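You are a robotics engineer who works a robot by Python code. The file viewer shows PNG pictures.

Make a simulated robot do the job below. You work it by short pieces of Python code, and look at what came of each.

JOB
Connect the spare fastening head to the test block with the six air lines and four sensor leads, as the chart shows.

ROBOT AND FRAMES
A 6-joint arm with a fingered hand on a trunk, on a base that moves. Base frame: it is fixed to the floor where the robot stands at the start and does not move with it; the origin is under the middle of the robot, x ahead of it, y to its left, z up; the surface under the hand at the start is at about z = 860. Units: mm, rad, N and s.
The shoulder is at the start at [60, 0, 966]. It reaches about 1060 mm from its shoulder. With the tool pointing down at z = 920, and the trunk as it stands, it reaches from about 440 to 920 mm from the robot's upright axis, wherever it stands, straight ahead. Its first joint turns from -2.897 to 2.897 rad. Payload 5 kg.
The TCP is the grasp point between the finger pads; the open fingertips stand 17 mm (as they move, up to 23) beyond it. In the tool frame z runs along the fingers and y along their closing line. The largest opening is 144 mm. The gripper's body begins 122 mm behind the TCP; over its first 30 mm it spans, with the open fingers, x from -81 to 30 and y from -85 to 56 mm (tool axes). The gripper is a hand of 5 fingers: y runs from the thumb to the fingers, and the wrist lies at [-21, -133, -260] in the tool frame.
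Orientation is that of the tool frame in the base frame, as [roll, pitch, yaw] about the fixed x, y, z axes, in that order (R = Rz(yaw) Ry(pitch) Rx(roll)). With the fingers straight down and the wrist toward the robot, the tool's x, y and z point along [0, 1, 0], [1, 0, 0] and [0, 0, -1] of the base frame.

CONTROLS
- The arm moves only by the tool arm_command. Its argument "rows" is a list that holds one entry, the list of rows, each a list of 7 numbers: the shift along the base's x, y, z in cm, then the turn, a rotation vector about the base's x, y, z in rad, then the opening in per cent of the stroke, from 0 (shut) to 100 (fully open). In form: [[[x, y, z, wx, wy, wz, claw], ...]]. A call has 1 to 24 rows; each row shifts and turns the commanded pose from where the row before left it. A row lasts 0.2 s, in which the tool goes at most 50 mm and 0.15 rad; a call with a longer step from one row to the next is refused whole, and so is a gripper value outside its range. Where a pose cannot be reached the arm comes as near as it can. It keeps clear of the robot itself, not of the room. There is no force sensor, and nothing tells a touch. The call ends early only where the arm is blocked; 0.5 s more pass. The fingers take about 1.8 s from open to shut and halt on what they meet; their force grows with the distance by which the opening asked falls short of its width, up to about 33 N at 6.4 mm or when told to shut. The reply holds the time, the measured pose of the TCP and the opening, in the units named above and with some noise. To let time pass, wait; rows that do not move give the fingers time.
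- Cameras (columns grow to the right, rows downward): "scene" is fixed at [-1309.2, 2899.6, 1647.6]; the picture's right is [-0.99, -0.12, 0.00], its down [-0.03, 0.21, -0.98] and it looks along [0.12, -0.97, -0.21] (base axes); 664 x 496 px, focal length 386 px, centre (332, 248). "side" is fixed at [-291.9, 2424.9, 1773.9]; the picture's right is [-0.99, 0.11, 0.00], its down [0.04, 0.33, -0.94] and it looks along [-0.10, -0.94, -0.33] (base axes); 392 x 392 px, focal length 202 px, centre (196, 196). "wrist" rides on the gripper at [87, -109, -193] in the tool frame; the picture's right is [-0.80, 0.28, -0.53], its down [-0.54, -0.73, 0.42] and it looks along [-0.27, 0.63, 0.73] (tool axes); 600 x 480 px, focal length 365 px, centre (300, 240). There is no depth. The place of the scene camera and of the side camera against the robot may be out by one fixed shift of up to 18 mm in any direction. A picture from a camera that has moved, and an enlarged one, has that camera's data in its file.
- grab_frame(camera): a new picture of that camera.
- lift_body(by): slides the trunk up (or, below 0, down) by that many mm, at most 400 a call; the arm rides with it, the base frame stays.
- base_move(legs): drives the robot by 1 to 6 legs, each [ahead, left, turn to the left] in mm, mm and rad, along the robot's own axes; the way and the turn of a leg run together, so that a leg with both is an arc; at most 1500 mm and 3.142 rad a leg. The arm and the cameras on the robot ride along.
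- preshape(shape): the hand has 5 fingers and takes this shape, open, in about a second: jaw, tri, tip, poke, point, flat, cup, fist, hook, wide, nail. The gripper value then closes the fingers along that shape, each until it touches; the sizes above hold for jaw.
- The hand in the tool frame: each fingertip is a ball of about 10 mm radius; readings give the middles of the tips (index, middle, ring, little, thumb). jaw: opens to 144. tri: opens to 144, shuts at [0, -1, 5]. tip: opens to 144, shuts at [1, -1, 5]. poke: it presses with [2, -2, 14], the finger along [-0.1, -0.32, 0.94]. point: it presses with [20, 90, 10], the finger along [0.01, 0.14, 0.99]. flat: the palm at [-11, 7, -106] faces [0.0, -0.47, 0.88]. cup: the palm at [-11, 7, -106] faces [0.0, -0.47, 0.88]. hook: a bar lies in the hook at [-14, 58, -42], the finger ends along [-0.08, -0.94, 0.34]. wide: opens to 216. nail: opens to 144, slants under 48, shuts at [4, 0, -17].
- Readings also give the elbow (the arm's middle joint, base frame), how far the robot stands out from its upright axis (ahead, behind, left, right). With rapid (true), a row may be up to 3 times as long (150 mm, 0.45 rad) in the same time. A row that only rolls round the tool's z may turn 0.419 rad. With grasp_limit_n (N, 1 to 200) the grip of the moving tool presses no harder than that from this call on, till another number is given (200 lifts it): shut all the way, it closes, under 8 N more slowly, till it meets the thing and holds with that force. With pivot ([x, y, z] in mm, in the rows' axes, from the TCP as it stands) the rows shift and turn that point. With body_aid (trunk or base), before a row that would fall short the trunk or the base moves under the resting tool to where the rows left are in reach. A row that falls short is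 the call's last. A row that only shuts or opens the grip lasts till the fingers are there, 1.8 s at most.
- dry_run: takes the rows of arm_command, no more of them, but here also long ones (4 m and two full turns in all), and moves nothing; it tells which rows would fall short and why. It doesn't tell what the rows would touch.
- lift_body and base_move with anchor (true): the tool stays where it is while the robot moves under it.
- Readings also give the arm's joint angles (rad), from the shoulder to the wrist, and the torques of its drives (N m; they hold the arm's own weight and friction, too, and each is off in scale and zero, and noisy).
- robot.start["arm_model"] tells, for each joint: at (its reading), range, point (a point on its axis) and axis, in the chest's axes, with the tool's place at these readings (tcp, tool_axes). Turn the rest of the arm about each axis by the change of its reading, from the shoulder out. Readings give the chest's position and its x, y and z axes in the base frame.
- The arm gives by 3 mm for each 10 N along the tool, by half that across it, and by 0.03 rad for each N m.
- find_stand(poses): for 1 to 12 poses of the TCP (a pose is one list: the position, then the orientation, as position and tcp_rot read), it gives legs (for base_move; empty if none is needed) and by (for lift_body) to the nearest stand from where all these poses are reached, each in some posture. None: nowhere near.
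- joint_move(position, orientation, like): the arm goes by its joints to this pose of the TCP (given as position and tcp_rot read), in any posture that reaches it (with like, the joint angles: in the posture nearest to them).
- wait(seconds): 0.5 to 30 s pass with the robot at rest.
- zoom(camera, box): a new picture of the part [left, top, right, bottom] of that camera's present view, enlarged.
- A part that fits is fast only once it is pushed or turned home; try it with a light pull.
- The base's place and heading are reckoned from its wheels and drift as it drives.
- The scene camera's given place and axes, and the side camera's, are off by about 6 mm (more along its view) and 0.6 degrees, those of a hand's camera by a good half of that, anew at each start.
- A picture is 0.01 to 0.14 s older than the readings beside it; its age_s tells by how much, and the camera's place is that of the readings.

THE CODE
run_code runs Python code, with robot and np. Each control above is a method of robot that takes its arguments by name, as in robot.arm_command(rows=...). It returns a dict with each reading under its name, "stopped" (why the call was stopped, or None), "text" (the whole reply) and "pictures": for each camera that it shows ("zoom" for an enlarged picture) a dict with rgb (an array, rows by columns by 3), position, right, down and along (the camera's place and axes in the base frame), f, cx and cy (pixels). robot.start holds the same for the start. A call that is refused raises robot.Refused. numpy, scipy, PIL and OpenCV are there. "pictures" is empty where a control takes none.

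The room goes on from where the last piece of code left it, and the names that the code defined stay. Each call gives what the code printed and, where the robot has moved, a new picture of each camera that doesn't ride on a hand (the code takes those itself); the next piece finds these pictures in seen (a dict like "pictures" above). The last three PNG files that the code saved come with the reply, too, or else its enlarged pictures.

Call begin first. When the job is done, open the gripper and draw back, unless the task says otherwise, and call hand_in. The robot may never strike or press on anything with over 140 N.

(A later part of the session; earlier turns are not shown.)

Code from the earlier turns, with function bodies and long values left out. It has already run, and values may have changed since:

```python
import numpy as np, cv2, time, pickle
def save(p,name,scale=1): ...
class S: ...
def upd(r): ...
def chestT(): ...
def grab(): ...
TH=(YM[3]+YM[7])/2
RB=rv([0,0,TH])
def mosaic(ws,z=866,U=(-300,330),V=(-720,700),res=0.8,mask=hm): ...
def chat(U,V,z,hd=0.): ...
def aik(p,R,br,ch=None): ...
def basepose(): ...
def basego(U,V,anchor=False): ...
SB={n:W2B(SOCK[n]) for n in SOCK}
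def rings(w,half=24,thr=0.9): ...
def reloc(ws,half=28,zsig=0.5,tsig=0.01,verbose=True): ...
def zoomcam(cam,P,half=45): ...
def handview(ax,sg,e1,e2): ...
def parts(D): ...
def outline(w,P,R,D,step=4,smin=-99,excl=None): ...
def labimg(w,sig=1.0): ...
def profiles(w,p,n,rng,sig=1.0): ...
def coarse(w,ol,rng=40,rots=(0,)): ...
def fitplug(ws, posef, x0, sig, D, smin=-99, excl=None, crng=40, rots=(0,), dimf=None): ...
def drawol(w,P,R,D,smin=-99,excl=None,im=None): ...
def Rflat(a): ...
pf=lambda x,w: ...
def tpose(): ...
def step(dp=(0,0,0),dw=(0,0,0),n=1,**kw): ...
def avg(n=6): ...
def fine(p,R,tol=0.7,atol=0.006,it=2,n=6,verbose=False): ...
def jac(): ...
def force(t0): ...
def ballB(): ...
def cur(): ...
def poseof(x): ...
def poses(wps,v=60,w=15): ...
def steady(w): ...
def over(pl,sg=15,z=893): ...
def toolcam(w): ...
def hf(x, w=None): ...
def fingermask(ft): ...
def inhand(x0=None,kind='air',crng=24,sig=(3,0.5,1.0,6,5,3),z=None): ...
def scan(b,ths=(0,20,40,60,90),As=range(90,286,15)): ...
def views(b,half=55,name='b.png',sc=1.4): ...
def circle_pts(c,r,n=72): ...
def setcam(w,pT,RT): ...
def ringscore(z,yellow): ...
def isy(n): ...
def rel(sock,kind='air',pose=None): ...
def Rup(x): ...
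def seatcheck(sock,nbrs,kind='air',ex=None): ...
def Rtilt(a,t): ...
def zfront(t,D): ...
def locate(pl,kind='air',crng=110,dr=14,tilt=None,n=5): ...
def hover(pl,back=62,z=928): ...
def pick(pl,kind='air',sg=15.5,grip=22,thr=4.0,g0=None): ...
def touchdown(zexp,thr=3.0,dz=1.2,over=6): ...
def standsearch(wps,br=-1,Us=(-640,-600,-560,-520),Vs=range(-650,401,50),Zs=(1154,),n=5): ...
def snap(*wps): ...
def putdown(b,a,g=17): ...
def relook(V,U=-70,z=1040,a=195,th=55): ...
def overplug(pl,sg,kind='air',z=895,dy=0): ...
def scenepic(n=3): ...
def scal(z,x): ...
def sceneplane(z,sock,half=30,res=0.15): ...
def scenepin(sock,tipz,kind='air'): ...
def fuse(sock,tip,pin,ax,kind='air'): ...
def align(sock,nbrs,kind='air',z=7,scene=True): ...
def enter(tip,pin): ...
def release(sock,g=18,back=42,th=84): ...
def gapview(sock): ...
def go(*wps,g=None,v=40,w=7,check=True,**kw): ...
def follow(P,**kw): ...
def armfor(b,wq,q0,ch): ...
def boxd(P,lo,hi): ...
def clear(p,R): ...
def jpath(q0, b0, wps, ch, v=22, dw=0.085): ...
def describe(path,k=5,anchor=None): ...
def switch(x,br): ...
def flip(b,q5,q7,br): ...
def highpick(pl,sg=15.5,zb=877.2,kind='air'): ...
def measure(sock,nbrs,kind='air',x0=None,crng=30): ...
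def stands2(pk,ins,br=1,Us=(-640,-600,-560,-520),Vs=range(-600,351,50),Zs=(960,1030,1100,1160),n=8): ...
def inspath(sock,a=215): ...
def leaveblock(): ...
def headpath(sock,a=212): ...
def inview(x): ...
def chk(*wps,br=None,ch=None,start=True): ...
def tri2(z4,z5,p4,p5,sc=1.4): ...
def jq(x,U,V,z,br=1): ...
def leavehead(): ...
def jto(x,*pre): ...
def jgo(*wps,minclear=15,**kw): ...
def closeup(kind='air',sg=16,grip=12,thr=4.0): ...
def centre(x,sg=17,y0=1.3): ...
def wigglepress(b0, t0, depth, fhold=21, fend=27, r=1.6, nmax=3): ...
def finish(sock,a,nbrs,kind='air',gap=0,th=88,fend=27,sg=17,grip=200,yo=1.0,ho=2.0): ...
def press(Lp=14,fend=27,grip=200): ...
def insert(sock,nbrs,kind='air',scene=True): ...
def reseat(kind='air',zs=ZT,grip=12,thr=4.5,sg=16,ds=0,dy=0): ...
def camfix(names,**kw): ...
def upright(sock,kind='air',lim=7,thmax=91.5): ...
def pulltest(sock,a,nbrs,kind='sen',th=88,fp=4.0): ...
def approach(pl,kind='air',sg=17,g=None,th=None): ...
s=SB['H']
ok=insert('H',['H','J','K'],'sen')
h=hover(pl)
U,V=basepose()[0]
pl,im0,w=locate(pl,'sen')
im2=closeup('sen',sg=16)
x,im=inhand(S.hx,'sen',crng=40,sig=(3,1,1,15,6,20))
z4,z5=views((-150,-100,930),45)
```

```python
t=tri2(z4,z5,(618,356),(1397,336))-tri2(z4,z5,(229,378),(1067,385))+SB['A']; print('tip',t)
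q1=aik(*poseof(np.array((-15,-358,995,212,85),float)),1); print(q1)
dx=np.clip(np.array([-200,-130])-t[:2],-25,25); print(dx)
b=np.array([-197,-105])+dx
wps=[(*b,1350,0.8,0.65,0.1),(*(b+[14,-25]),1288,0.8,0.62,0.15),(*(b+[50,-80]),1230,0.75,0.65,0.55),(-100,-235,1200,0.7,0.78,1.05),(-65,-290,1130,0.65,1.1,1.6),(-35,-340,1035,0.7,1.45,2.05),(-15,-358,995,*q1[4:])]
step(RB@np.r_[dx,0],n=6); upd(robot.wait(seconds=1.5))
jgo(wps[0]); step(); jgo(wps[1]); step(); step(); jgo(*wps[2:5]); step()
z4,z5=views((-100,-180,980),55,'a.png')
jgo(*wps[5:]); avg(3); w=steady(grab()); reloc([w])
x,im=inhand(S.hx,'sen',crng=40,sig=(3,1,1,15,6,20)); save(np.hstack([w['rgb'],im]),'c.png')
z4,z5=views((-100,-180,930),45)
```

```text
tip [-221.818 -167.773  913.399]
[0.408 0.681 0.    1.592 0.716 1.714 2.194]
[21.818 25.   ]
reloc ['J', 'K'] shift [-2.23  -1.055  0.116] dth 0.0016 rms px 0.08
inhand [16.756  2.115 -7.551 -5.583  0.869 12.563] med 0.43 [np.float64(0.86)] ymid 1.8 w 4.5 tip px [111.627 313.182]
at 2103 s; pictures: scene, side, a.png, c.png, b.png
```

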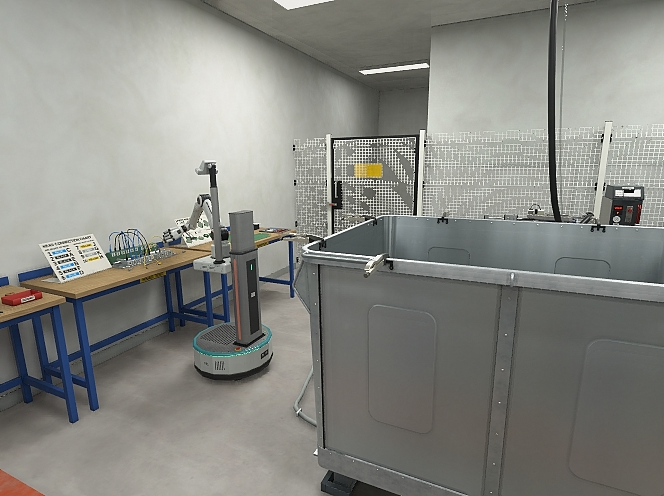

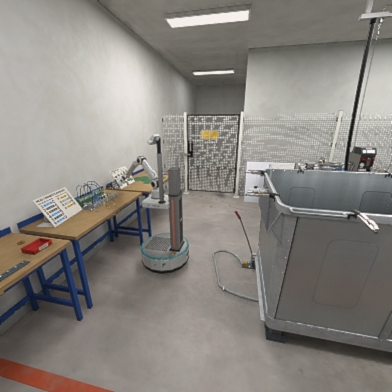

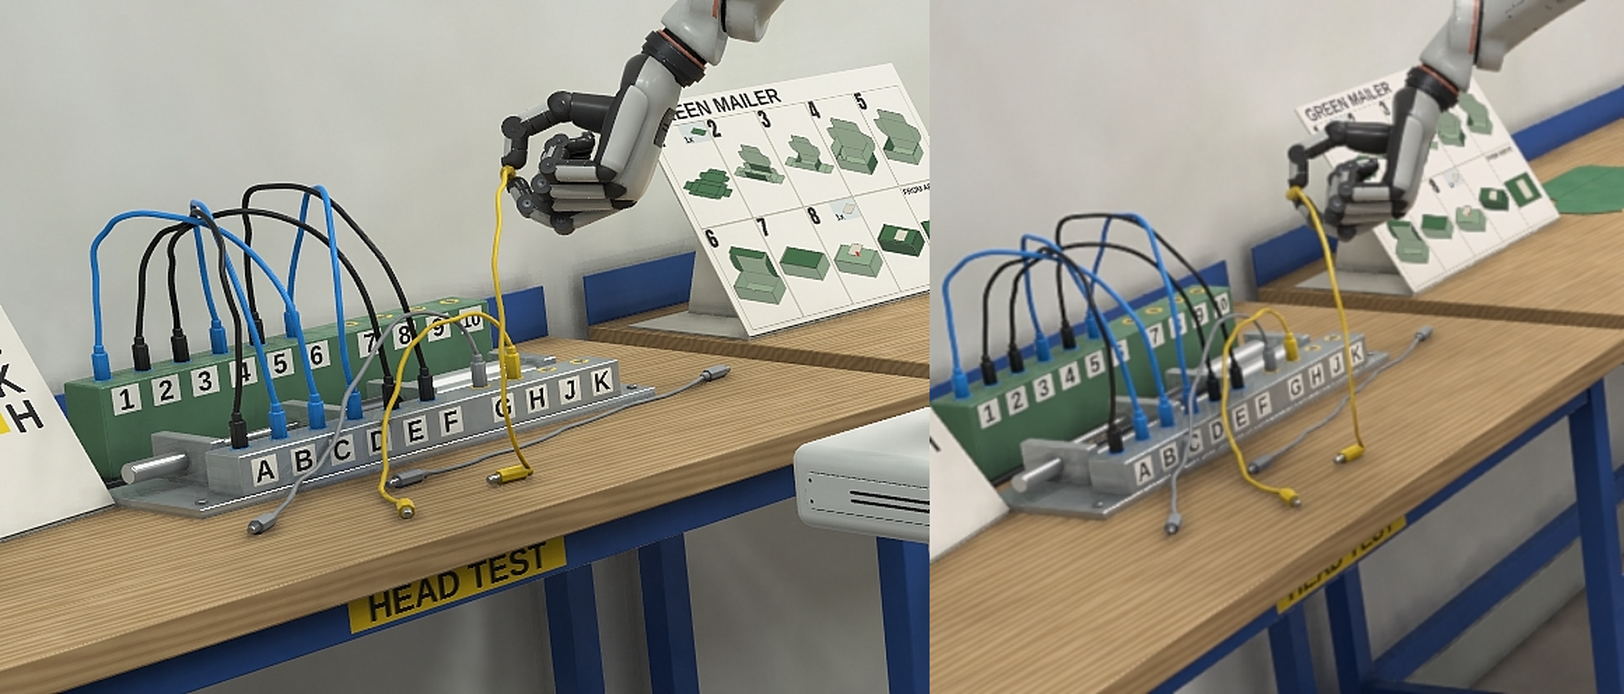

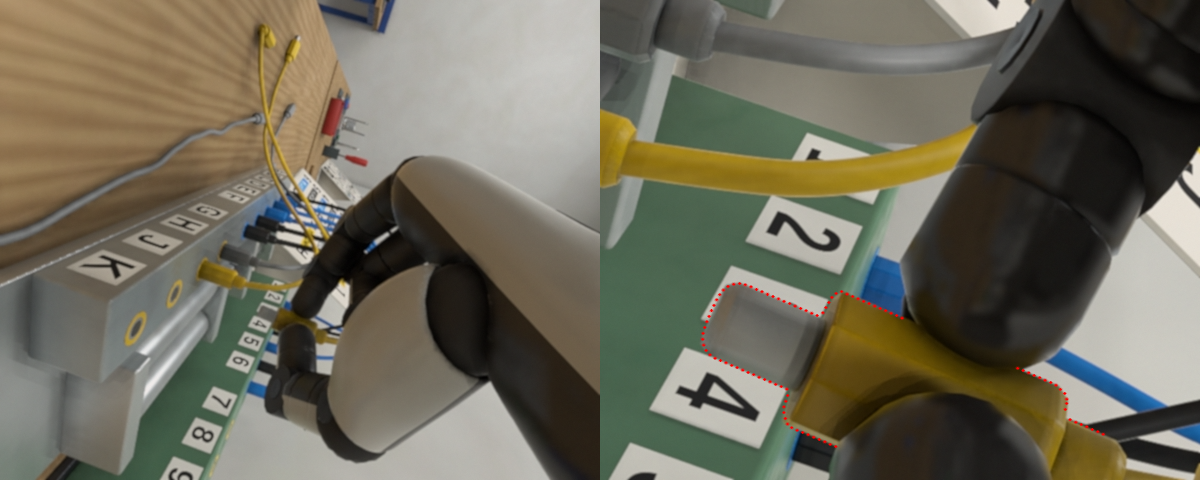

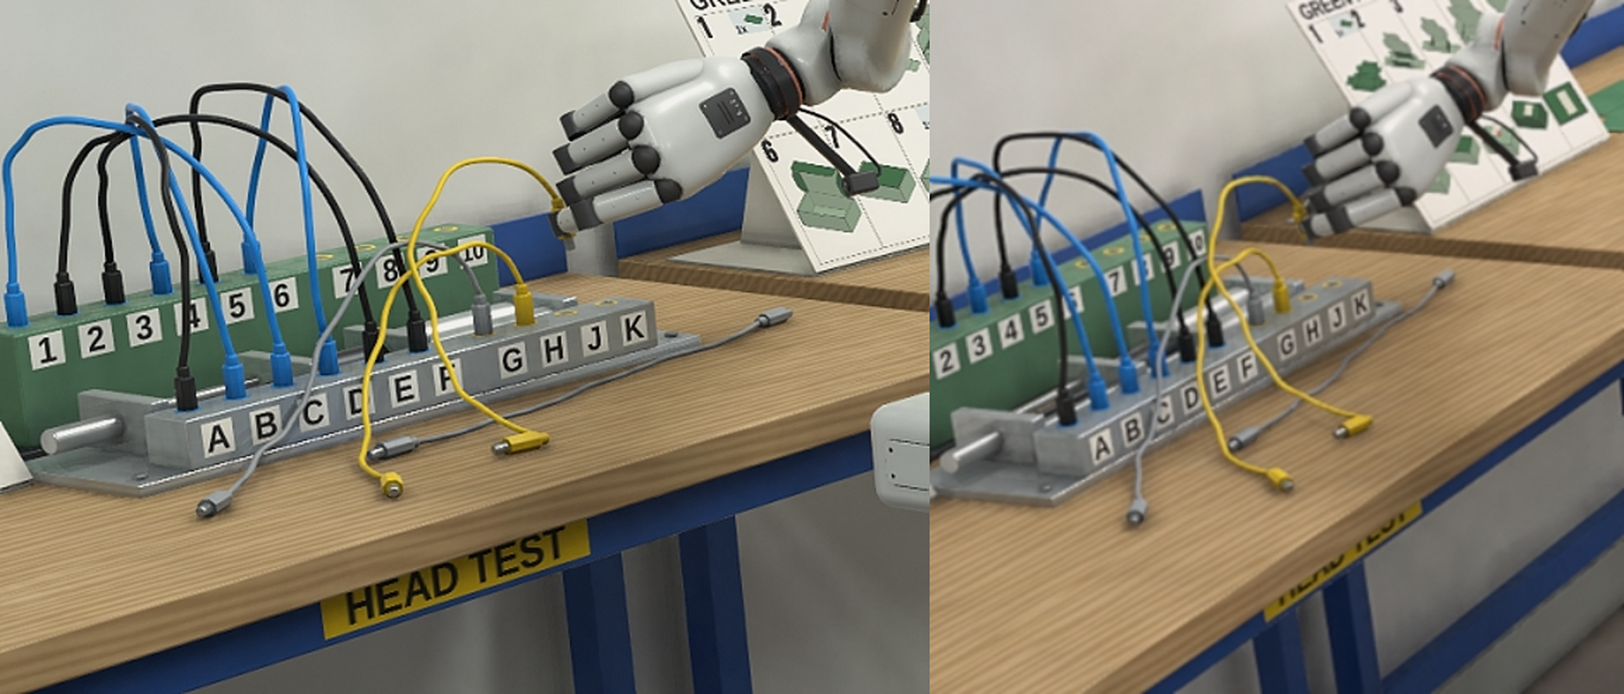

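```python
s=SB['J']; go((s[0]-3,s[1]-3,s[2]+66,213,90),v=20)
ok=insert('J',['J','K'],'sen'); print(ok)
z4,z5=views((-100,-180,930),45)
```

```text
inhand [16.743  2.017 -7.758 -2.409 -0.853 12.697] med 0.35 [np.float64(0.88)] ymid 1.8 w 4.5 tip px [111.726 313.002]
camfix [('J', np.float32(0.9)), ('K', np.float32(0.92))] cam shift [-2.159 -1.956  1.032] rot [ 0.934 -0.103 -1.065] med 0.31 bias 0.92
tip rel [ 3.142 -0.874 38.435] pinch axis pt [ 4.633 -0.477 66.136] tilt 3.2 axis [-0.054 -0.014 -0.998]
tip rel [ 3.142 -0.874 38.435] pinch axis pt [ 4.633 -0.477 66.136] tilt 3.2 axis [-0.054 -0.014 -0.998]
upright -> [213.092  91.689]
inhand [16.677  2.439 -6.895 -4.192 -0.042 12.907] med 0.42 [np.float64(0.92)] ymid 1.8 w 4.5 tip px [112.15  312.952]
camfix [('J', np.float32(0.89)), ('K', np.float32(0.91))] cam shift [-1.265 -1.957  0.41 ] rot [ 0.691 -0.203 -1.36 ] med 0.35 bias 0.89
tip rel [ 2.796 -1.691 39.217] pinch axis pt [ 3.643 -0.796 66.866] tilt 2.6 axis [-0.031 -0.032 -0.999]
tip rel [ 2.796 -1.691 39.217] pinch axis pt [ 3.643 -0.796 66.866] tilt 2.6 axis [-0.031 -0.032 -0.999]
inhand [16.976  2.629 -6.489  0.123 -2.448 12.92 ] med 0.37 [np.float64(0.9)] ymid 1.8 w 4.5 tip px [109.616 311.358]
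camfix [('J', np.float32(0.69)), ('K', np.float32(0.73))] cam shift [-0.648 -1.6    0.482] rot [ 2.004  2.161 -0.38 ] med 0.41 bias 0.84
tip rel [0.282 0.553 6.078] pinch axis pt [ 0.088 -0.689 34.026] tilt 2.6 axis [ 0.007  0.044 -0.999]
scene: pin at 0.45 mm (score 19) along [-0.651 -0.759]
  range correction -0.9
fused tip [-0.163 -0.201  6.078]
enter  [-1.5 F0.0] [-3.7 F2.3] [-4.3 F3.3] [-5.9 F5.2] [-5.8 F5.4] w 5.0 ok True
wiggle  [-7.2 F9] [-8.5 F12] [-11.3 F13] [-12.3 F13] [-13.0 F16] [-13.6 F20] [-13.5 F24] W (-13.9 -2,-1,23) (-13.7 -5,-5,24) (-13.9 -8,-2,24) (-14.5 -5,0,24) (-14.5 -4,-1,21) [-15.0 F26] [-16.2 F28]
w 3.4
True
at 2136 s; pictures: scene, side, a.png, c.png, b.png
```

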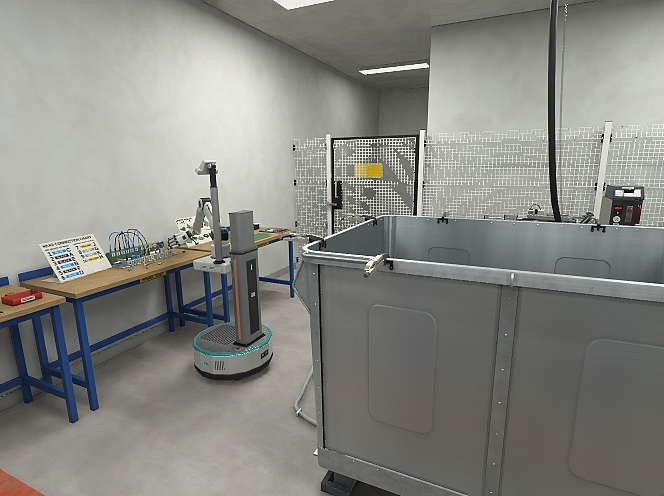

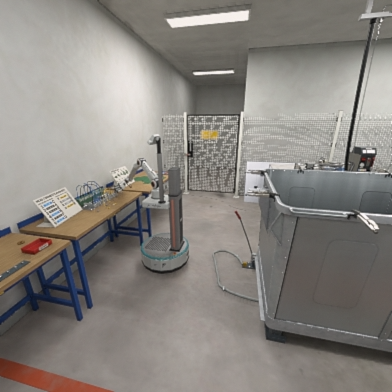

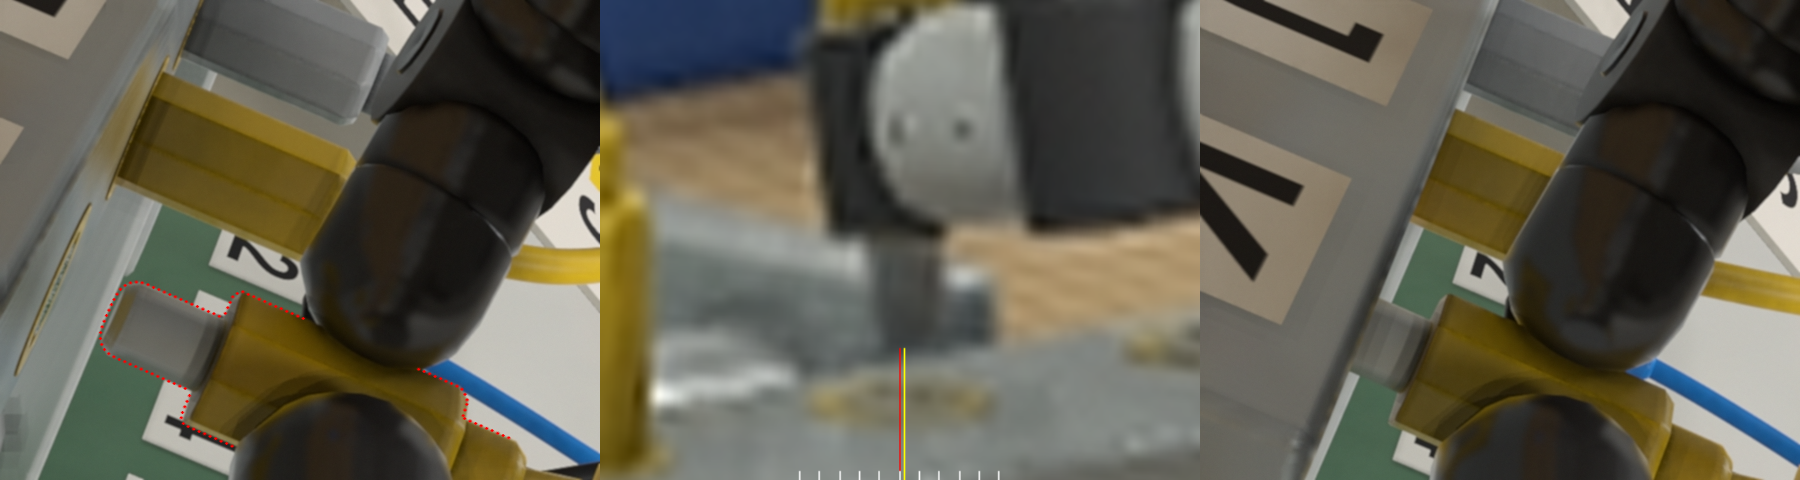

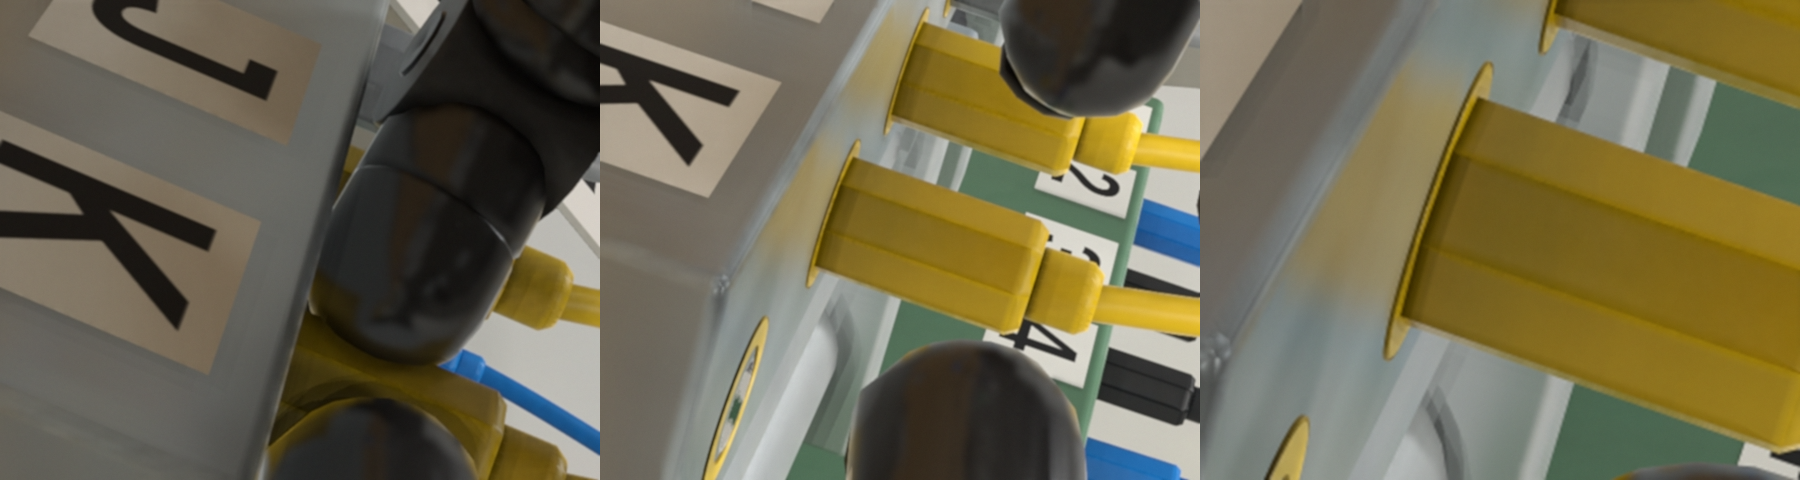

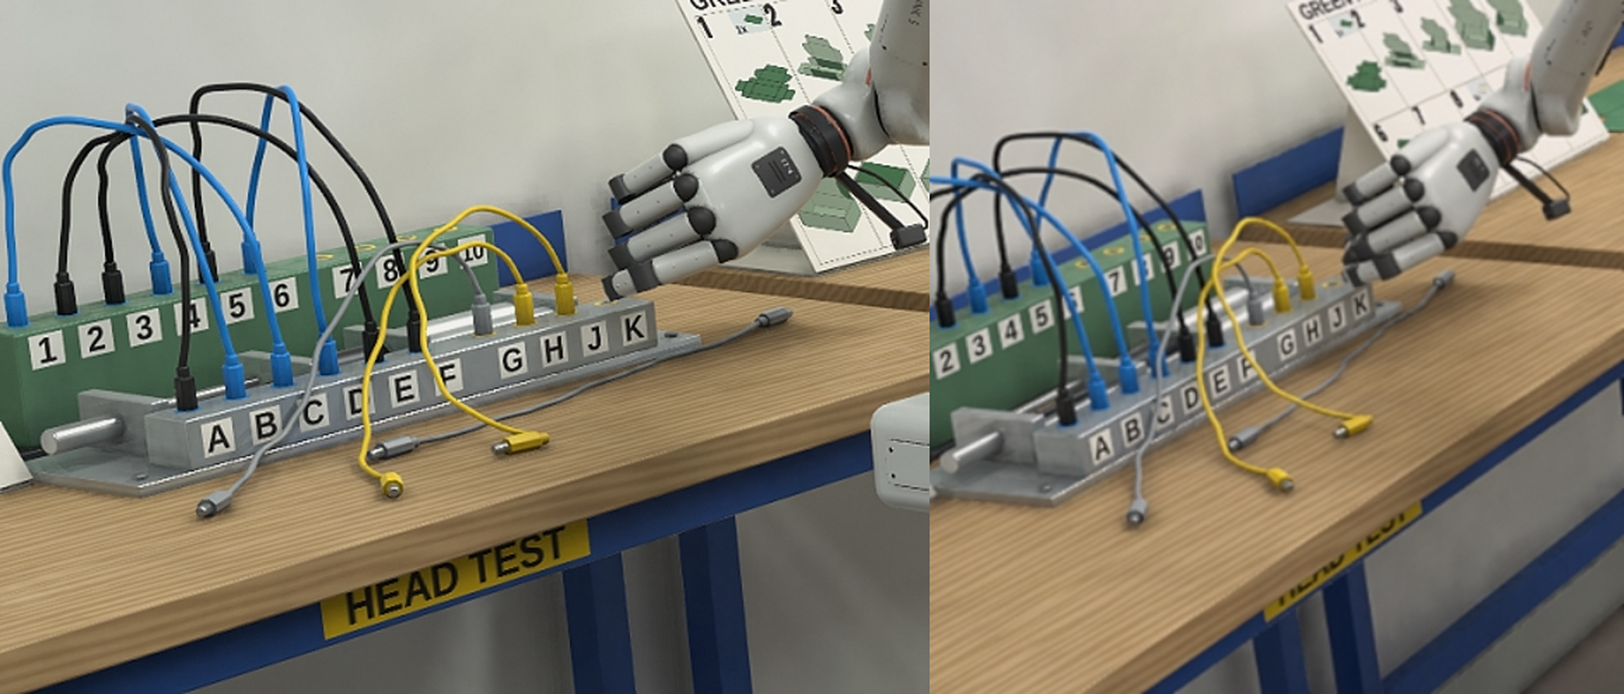

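```python
leavehead()
U,V=basepose()[0]
for (u,v) in [(U,V),(-740,-200),(-760,-120),(-760,-450),(-760,-550)]:
    print((round(u),round(v)),jq((-190,-212,928,90,0),u,v,1104),jq((-190,-158,872,90,0),u,v,1104))
jto((-150,-220,1090,130,0),(-110,-440,1200,0.6,1.05,0.8),(-150,-300,1220,0.55,0.9,-0.7))
avg(2); w=steady(grab()); save(w['rgb'],'a.png',1.3); save(mosaic([w],V=(-250,150),U=(-300,0),res=0.4),'b.png')
```

```text
(-722, -335) (array([-0.05,  0.07,  2.43,  1.7 ,  0.29, -1.59]), np.float64(0.13)) (array([-0.21,  0.24,  2.42,  2.5 ,  0.32, -2.3 ]), np.float64(0.15))
(-740, -200) (array([ 0.32,  0.16,  2.33,  1.26,  0.55, -1.58]), np.float64(0.24)) (array([ 0.18,  0.27,  2.37,  1.77,  0.47, -1.97]), np.float64(0.19))
(-760, -120) (array([ 0.48,  0.27,  2.17,  1.07,  0.68, -1.58]), np.float64(0.39)) (array([ 0.36,  0.35,  2.25,  1.45,  0.57, -1.85]), np.float64(0.32))
(-760, -450) (array([-0.34,  0.21,  2.25,  2.16,  0.08, -1.73]), np.float64(0.31)) (array([-0.46,  0.38,  2.2 , -3.05,  0.19, -2.76]), np.float64(-0.19))
(-760, -550) (array([-0.55,  0.3 ,  2.12, -1.57,  0.1 ,  2.16]), np.float64(0.45)) (array([-0.65,  0.48,  2.02, -2.09,  0.19,  2.72]), np.float64(0.29))
at 2149 s; pictures: scene, side, a.png, b.png
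```

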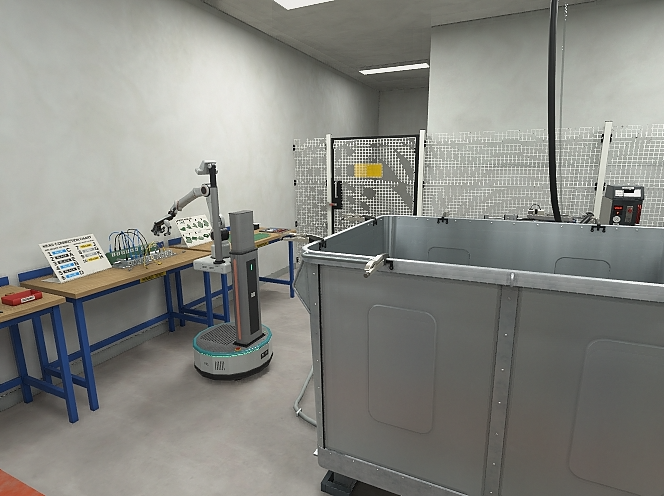

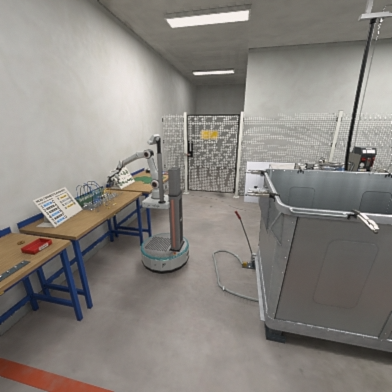

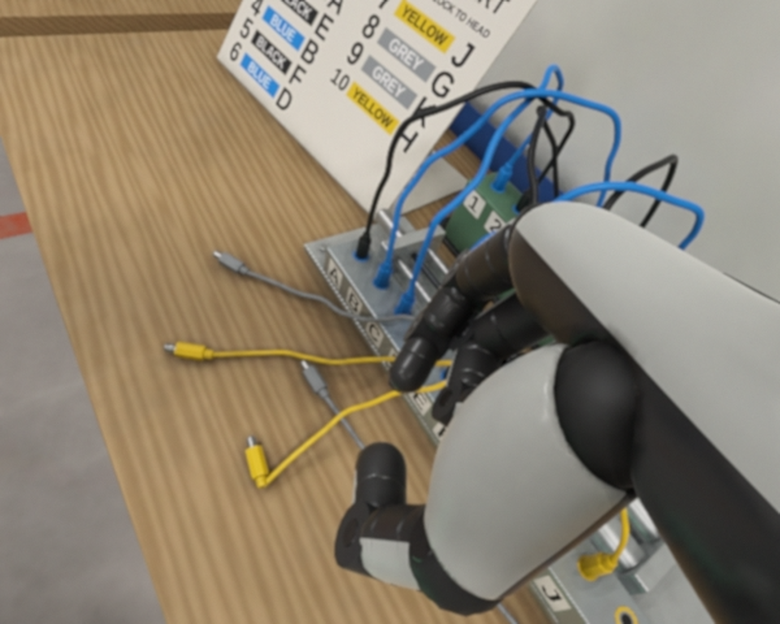

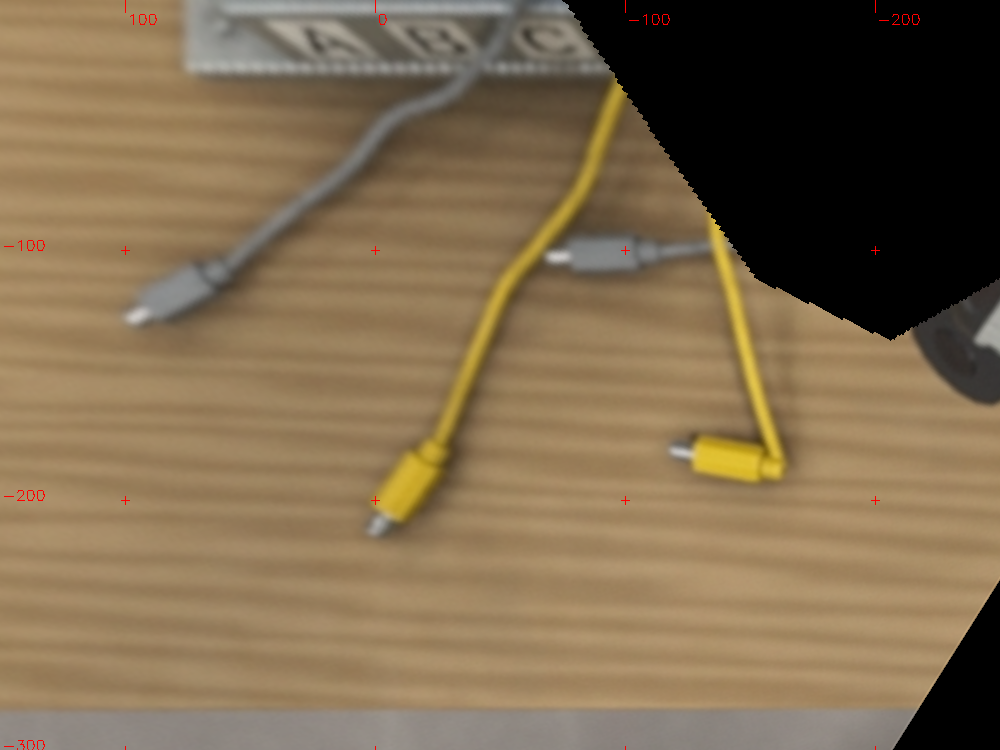

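```python
basego(-750,-190,anchor=True); print(S.q)
pl=[-181,-129,867.8,83]; h=hover(pl,back=45,z=950)
go((h[0],h[1],1020,100,0),h); print(S.q)
pl,im0,w=locate(pl,'sen'); d=np.array([np.cos(np.radians(pl[3])),np.sin(np.radians(pl[3]))])
S.g=16; go((*(pl[:2]-2*d),950,pl[3],0),(*(pl[:2]-2*d),908,pl[3],0),v=20)
x,im=approach(pl,'sen',sg=8,g=16); save(np.hstack([im0,im]),'a.png'); views((-180,-140,900),22)
```

```text
base (array([-747.899, -188.288]), np.float64(-0.018344441389621824))
[ 0.356  0.3    0.     1.665  0.354  1.456 -1.663]
[ 0.187  0.07   0.     2.36   1.325  0.38  -1.358]
plug [-180.856 -128.27   867.8     79.619   -0.   ] med 0.59 [np.float64(0.96)]
over [-0.091 -1.101  1.416]
inhand [  7.45    1.711 -17.026  -0.245   0.224   5.441] med 0.16 [np.float64(0.77)] ymid 0.8 w 21.6 tip px [180.366 383.942]
at 2163 s; pictures: scene, side, a.png, b.png
```

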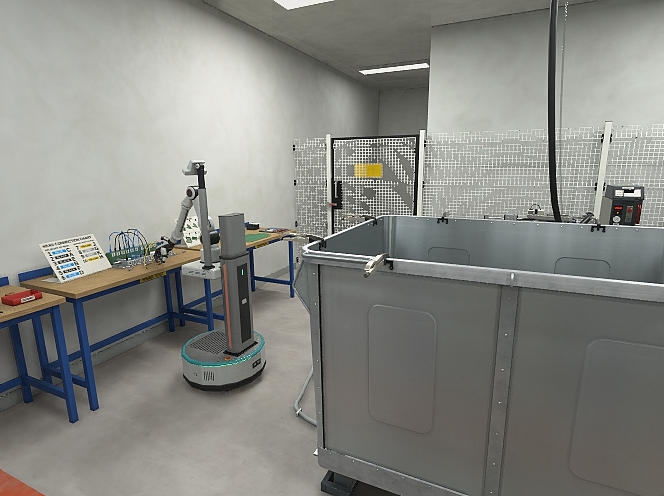

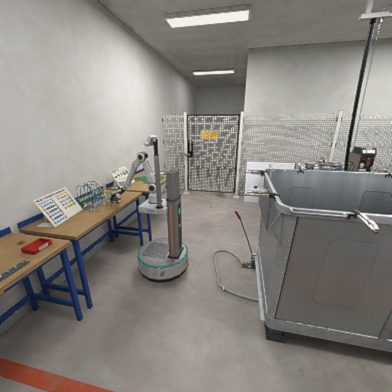

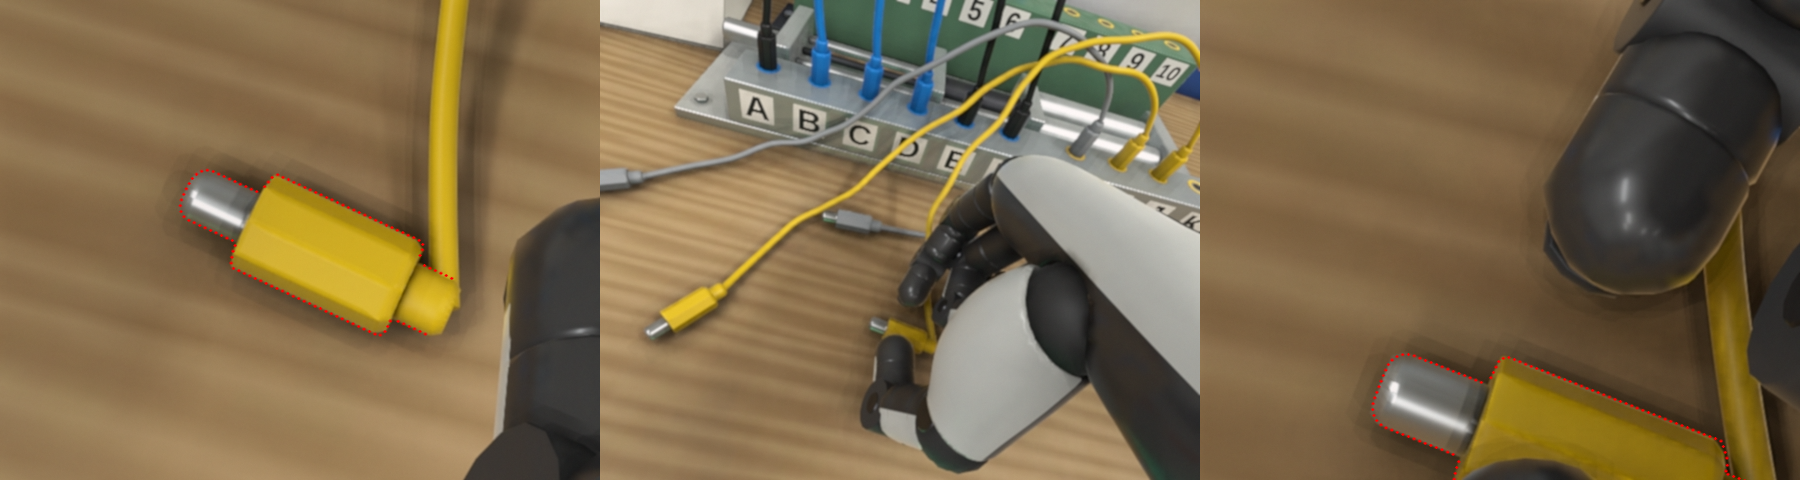

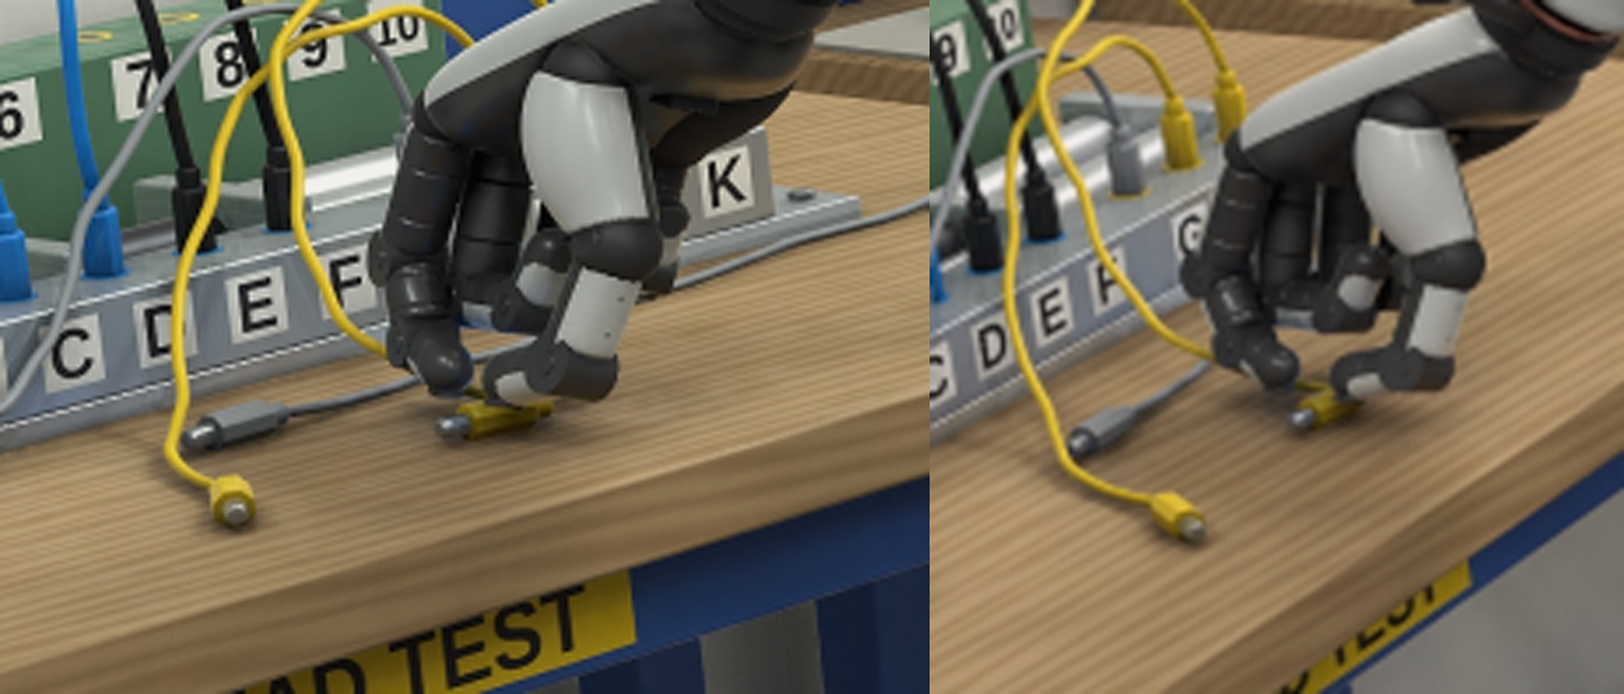

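```python
print(cur(), S.q)
w=grab(); save(w['rgb'],'a.png',2)
```

```text
[-182.174 -134.951  884.589   79.423    0.118] [ 0.056  0.223  0.     2.393  2.175  0.309 -2.046]
at 2163 s; pictures: a.png
```

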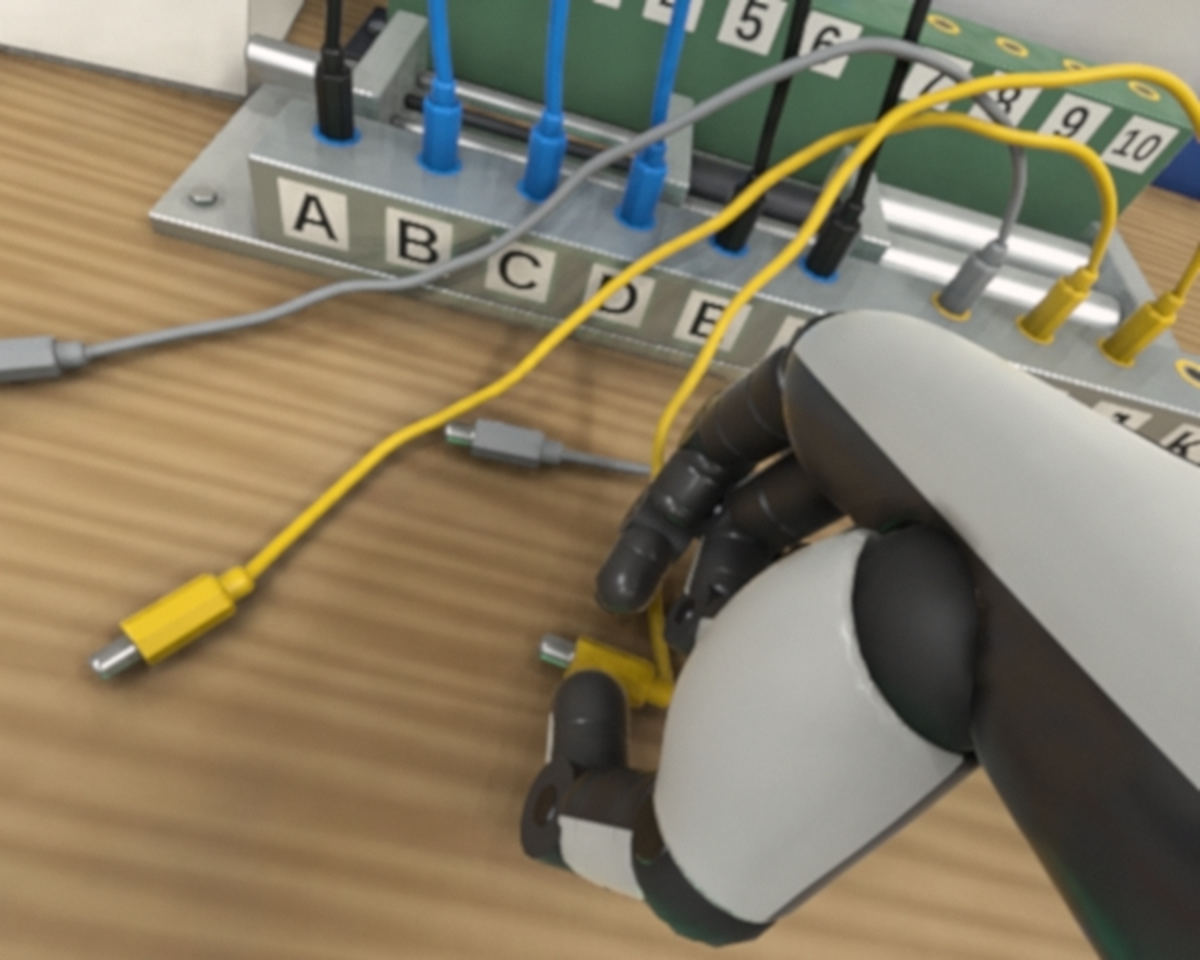

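```python
im=closeup('sen',sg=8); print(cur()); w=grab(); save(np.hstack([im,w['rgb']]),'a.png')
```

```text
touch  [875.8 876.1 F-1.3] [874.4 874.8 F-1.5] [873.0 872.9 F-0.3] [871.6 872.6 F1.0] [870.2 870.9 F8.0]
grip 9.9 9.8
inhand [ 8.33   1.645 -5.055 -0.376 -1.261 -0.006] med 0.42 [np.float64(0.77)] ymid 1.7 w 7.5 tip px [193.057 329.684]
[-183.739 -136.401  902.489   79.557    0.118]
at 2176 s; pictures: scene, side, a.png
```

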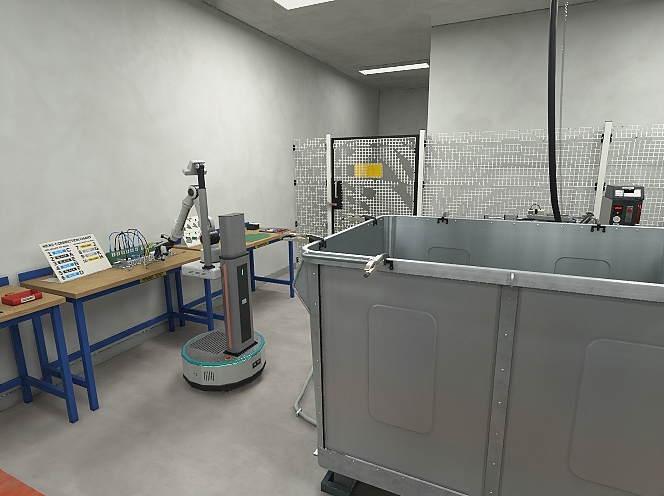

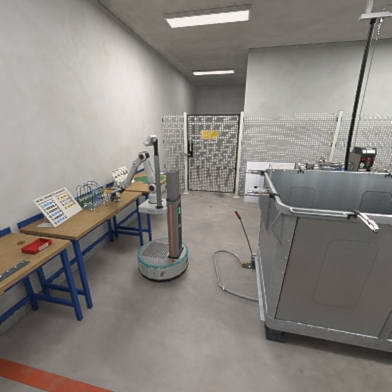

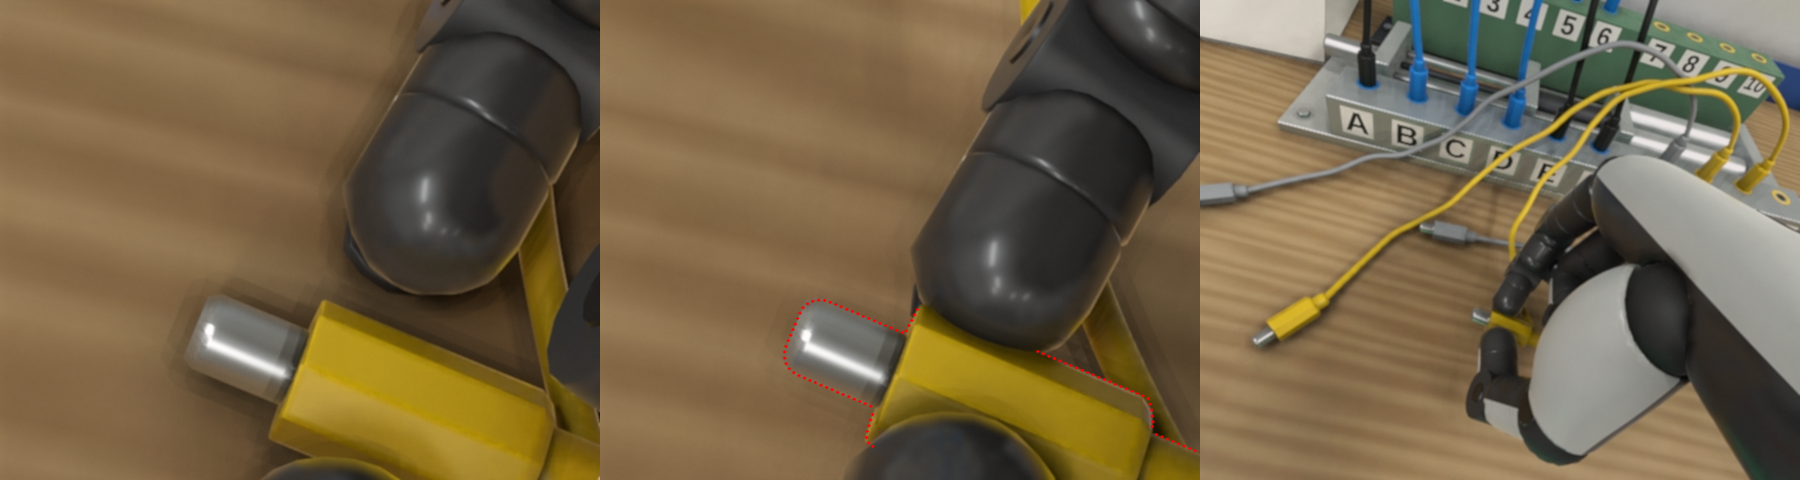

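```python
chk((-195,-140,903,115,0),(-208,-148,903,150,0))
chk((-195,-140,903,115,0),(-205,-145,903,135,0))
```

```text
margin 0.13 clear 30
   (-195, -140, 903, 115, 0) [ 0.23  0.33  2.17  1.02  0.79 -1.78]
   (-208, -148, 903, 150, 0) [ 0.23  0.52  1.86  0.49  1.27 -2.06]
margin 0.13 clear 30
   (-195, -140, 903, 115, 0) [ 0.23  0.33  2.17  1.02  0.79 -1.78]
   (-205, -145, 903, 135, 0) [ 0.25  0.44  2.    0.69  1.07 -1.93]
at 2176 s; pictures: none, as the robot has not moved
```

```python
go((-197,-140,903,112,0),(-210,-144,903,145,0),v=15); x,im=inhand(S.hx,'sen',crng=40,sig=(3,1,1,15,6,20)); w=grab(); save(np.hstack([im,w['rgb']]),'a.png'); print(cur())
```

```text
inhand [ 8.468  1.649 -5.135 -0.475  0.234  7.054] med 0.48 [np.float64(0.74)] ymid 2.7 w 7.5 tip px [190.727 331.857]
[-208.574 -144.129  901.186  145.251    0.061]
at 2179 s; pictures: scene, side, a.png
```

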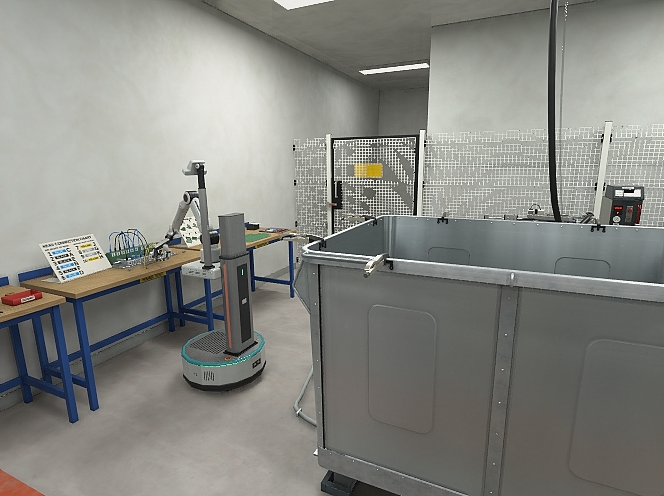

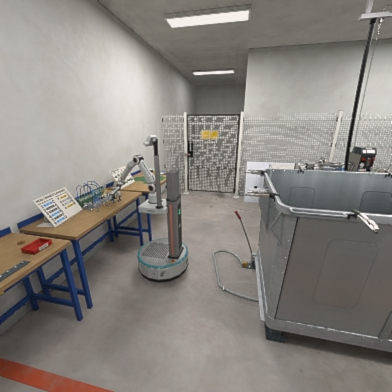

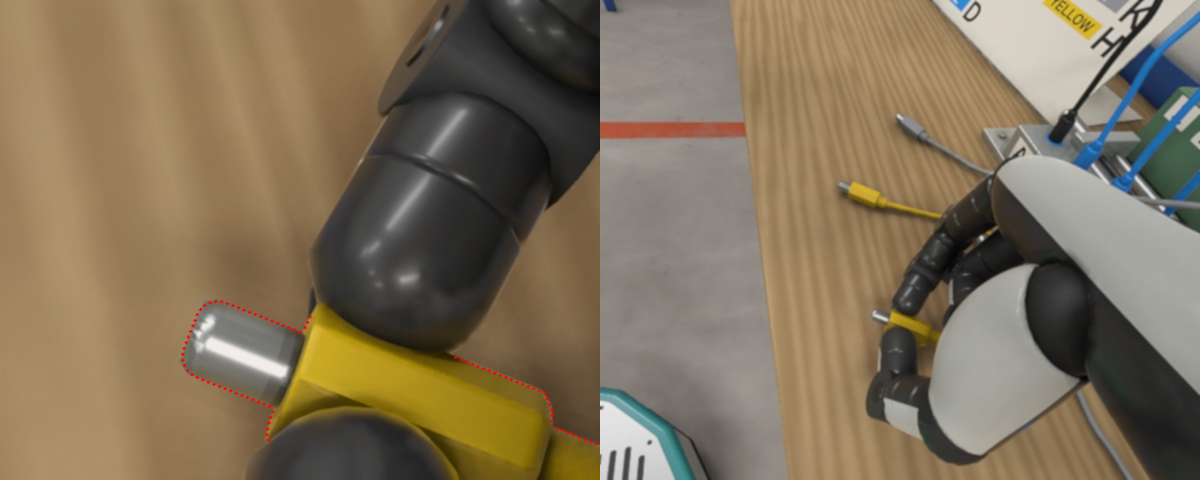

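```python
c=cur(); go((c[0],c[1],895,c[3],-2.5),v=10); im=reseat('sen',ds=7.6); w=grab(); save(np.hstack([im,w['rgb']]),'a.png'); print(cur())
```

```text
touch  [874.0 875.2 F-1.0] [872.6 872.8 F-0.5] [871.2 872.3 F1.1] [869.8 871.9 F6.0]
grip 10.5 9.3
inhand [18.886  1.68  -6.4    0.236  3.23   3.673] med 0.43 [np.float64(0.95)] ymid 1.9 w 8.2 tip px [ 91.943 305.394]
[-201.402 -147.519  899.85   145.088   -2.517]
at 2195 s; pictures: scene, side, a.png
```

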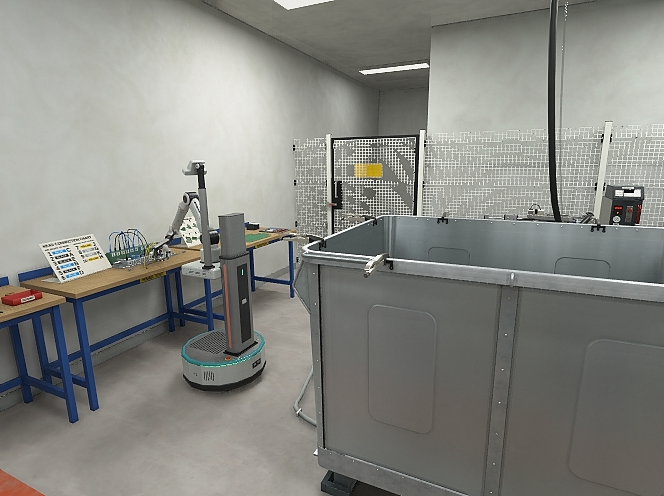

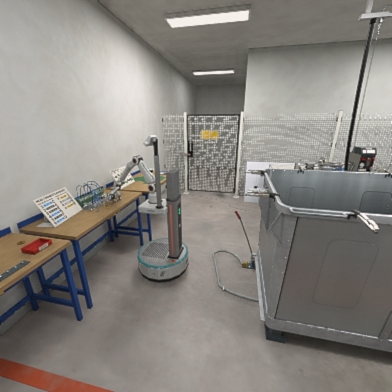

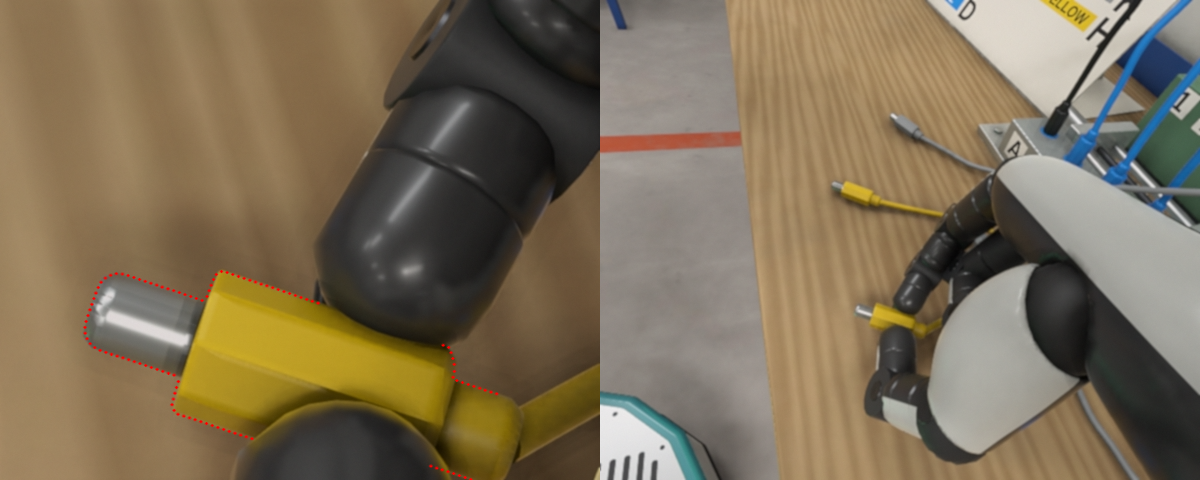

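```python
chk((-200,-160,1000,140,-8),(-190,-190,1100,130,-15))
q0=aik(*poseof(np.array((-190,-190,1100,130,-15.))),1); print(q0)
p=jpath(q0,np.array([-190,-190,1100.]),[(-150,-235,1235,0.6,0.7,0.3)],chestT()); describe(p,4,'J')
ch=chat(-645,-330,1104,TH); 
q1=aik(*poseof(np.array((170,-314,1105,218,80.))),1,ch); print(q1)
r=armfor(np.array([-150+103*0,-235,1235.]),np.array([0.6,0.7,0.3]),p[-1][0],ch); print(r[0] if r else None)
print(basepose())
```

```text
margin 0.71 clear 78
   (-200, -160, 1000, 140, -8) [ 0.29  0.41  1.79  0.41  1.47 -1.85]
   (-190, -190, 1100, 130, -15) [ 0.38  0.33  1.68  0.34  1.69 -1.67]
[ 0.379  0.333  0.     1.684  0.344  1.686 -1.672]
[-188. -192. 1106.] pin [-0.57  0.78  0.26] y [ 0.81  0.59 -0.03] q [ 0.38  0.31  1.7   0.35  1.64 -1.59] head 195 L 279
[-182. -199. 1128.] pin [-0.31  0.91  0.27] y [ 0.93  0.35 -0.11] q [ 0.39  0.19  1.77  0.4   1.48 -1.26] head 215 L 286
[-175. -207. 1151.] pin [-0.03  0.96  0.28] y [ 0.98  0.08 -0.17] q [ 0.4   0.08  1.85  0.44  1.32 -0.93] head 238 L 296
[-168. -214. 1173.] pin [0.25 0.91 0.32] y [ 0.96 -0.2  -0.2 ] q [ 0.4  -0.04  1.93  0.48  1.15 -0.6 ] head 259 L 308
[-162. -222. 1196.] pin [0.49 0.78 0.4 ] y [ 0.87 -0.44 -0.23] q [ 0.4  -0.15  2.01  0.53  0.99 -0.28] head 280 L 320
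[-155. -229. 1218.] pin [0.66 0.57 0.49] y [ 0.74 -0.62 -0.27] q [ 0.38 -0.24  2.09  0.57  0.82  0.05] head 297 L 333
[-150. -235. 1235.] pin [0.73 0.39 0.57] y [ 0.63 -0.71 -0.32] q [ 0.35 -0.3   2.14  0.6   0.7   0.3 ] head 308 L 343
[0.299 0.911 0.    0.859 0.518 1.936 2.623]
[ 0.131 -0.643  0.     2.408  0.6    0.7    0.3  ]
(array([-747.869, -188.383]), np.float64(-0.018344441389621824))
at 2195 s; pictures: none, as the robot has not moved
```

```python
go((-200,-160,1000,140,-8),(-190,-190,1100,130,-15),v=25)
jgo((-150,-235,1235,0.6,0.7,0.3),(-60,-275,1280,0.6,0.77,0.8))
x,im=inhand(S.hx,'sen',crng=40,sig=(3,1,1,15,6,20)); print(ballB(),S.q)
z4,z5=views((-20,-280,1100),half=55)
```

```text
inhand [19.009  1.9   -7.113 -2.288  1.827 12.075] med 0.30 [np.float64(0.82)] ymid 1.2 w 5.2 tip px [ 90.668 305.52 ]
[ -60.519 -274.744 1280.508] [ 0.365 -0.073  0.     1.861  0.604  0.782  0.792]
at 2205 s; pictures: scene, side, b.png
```

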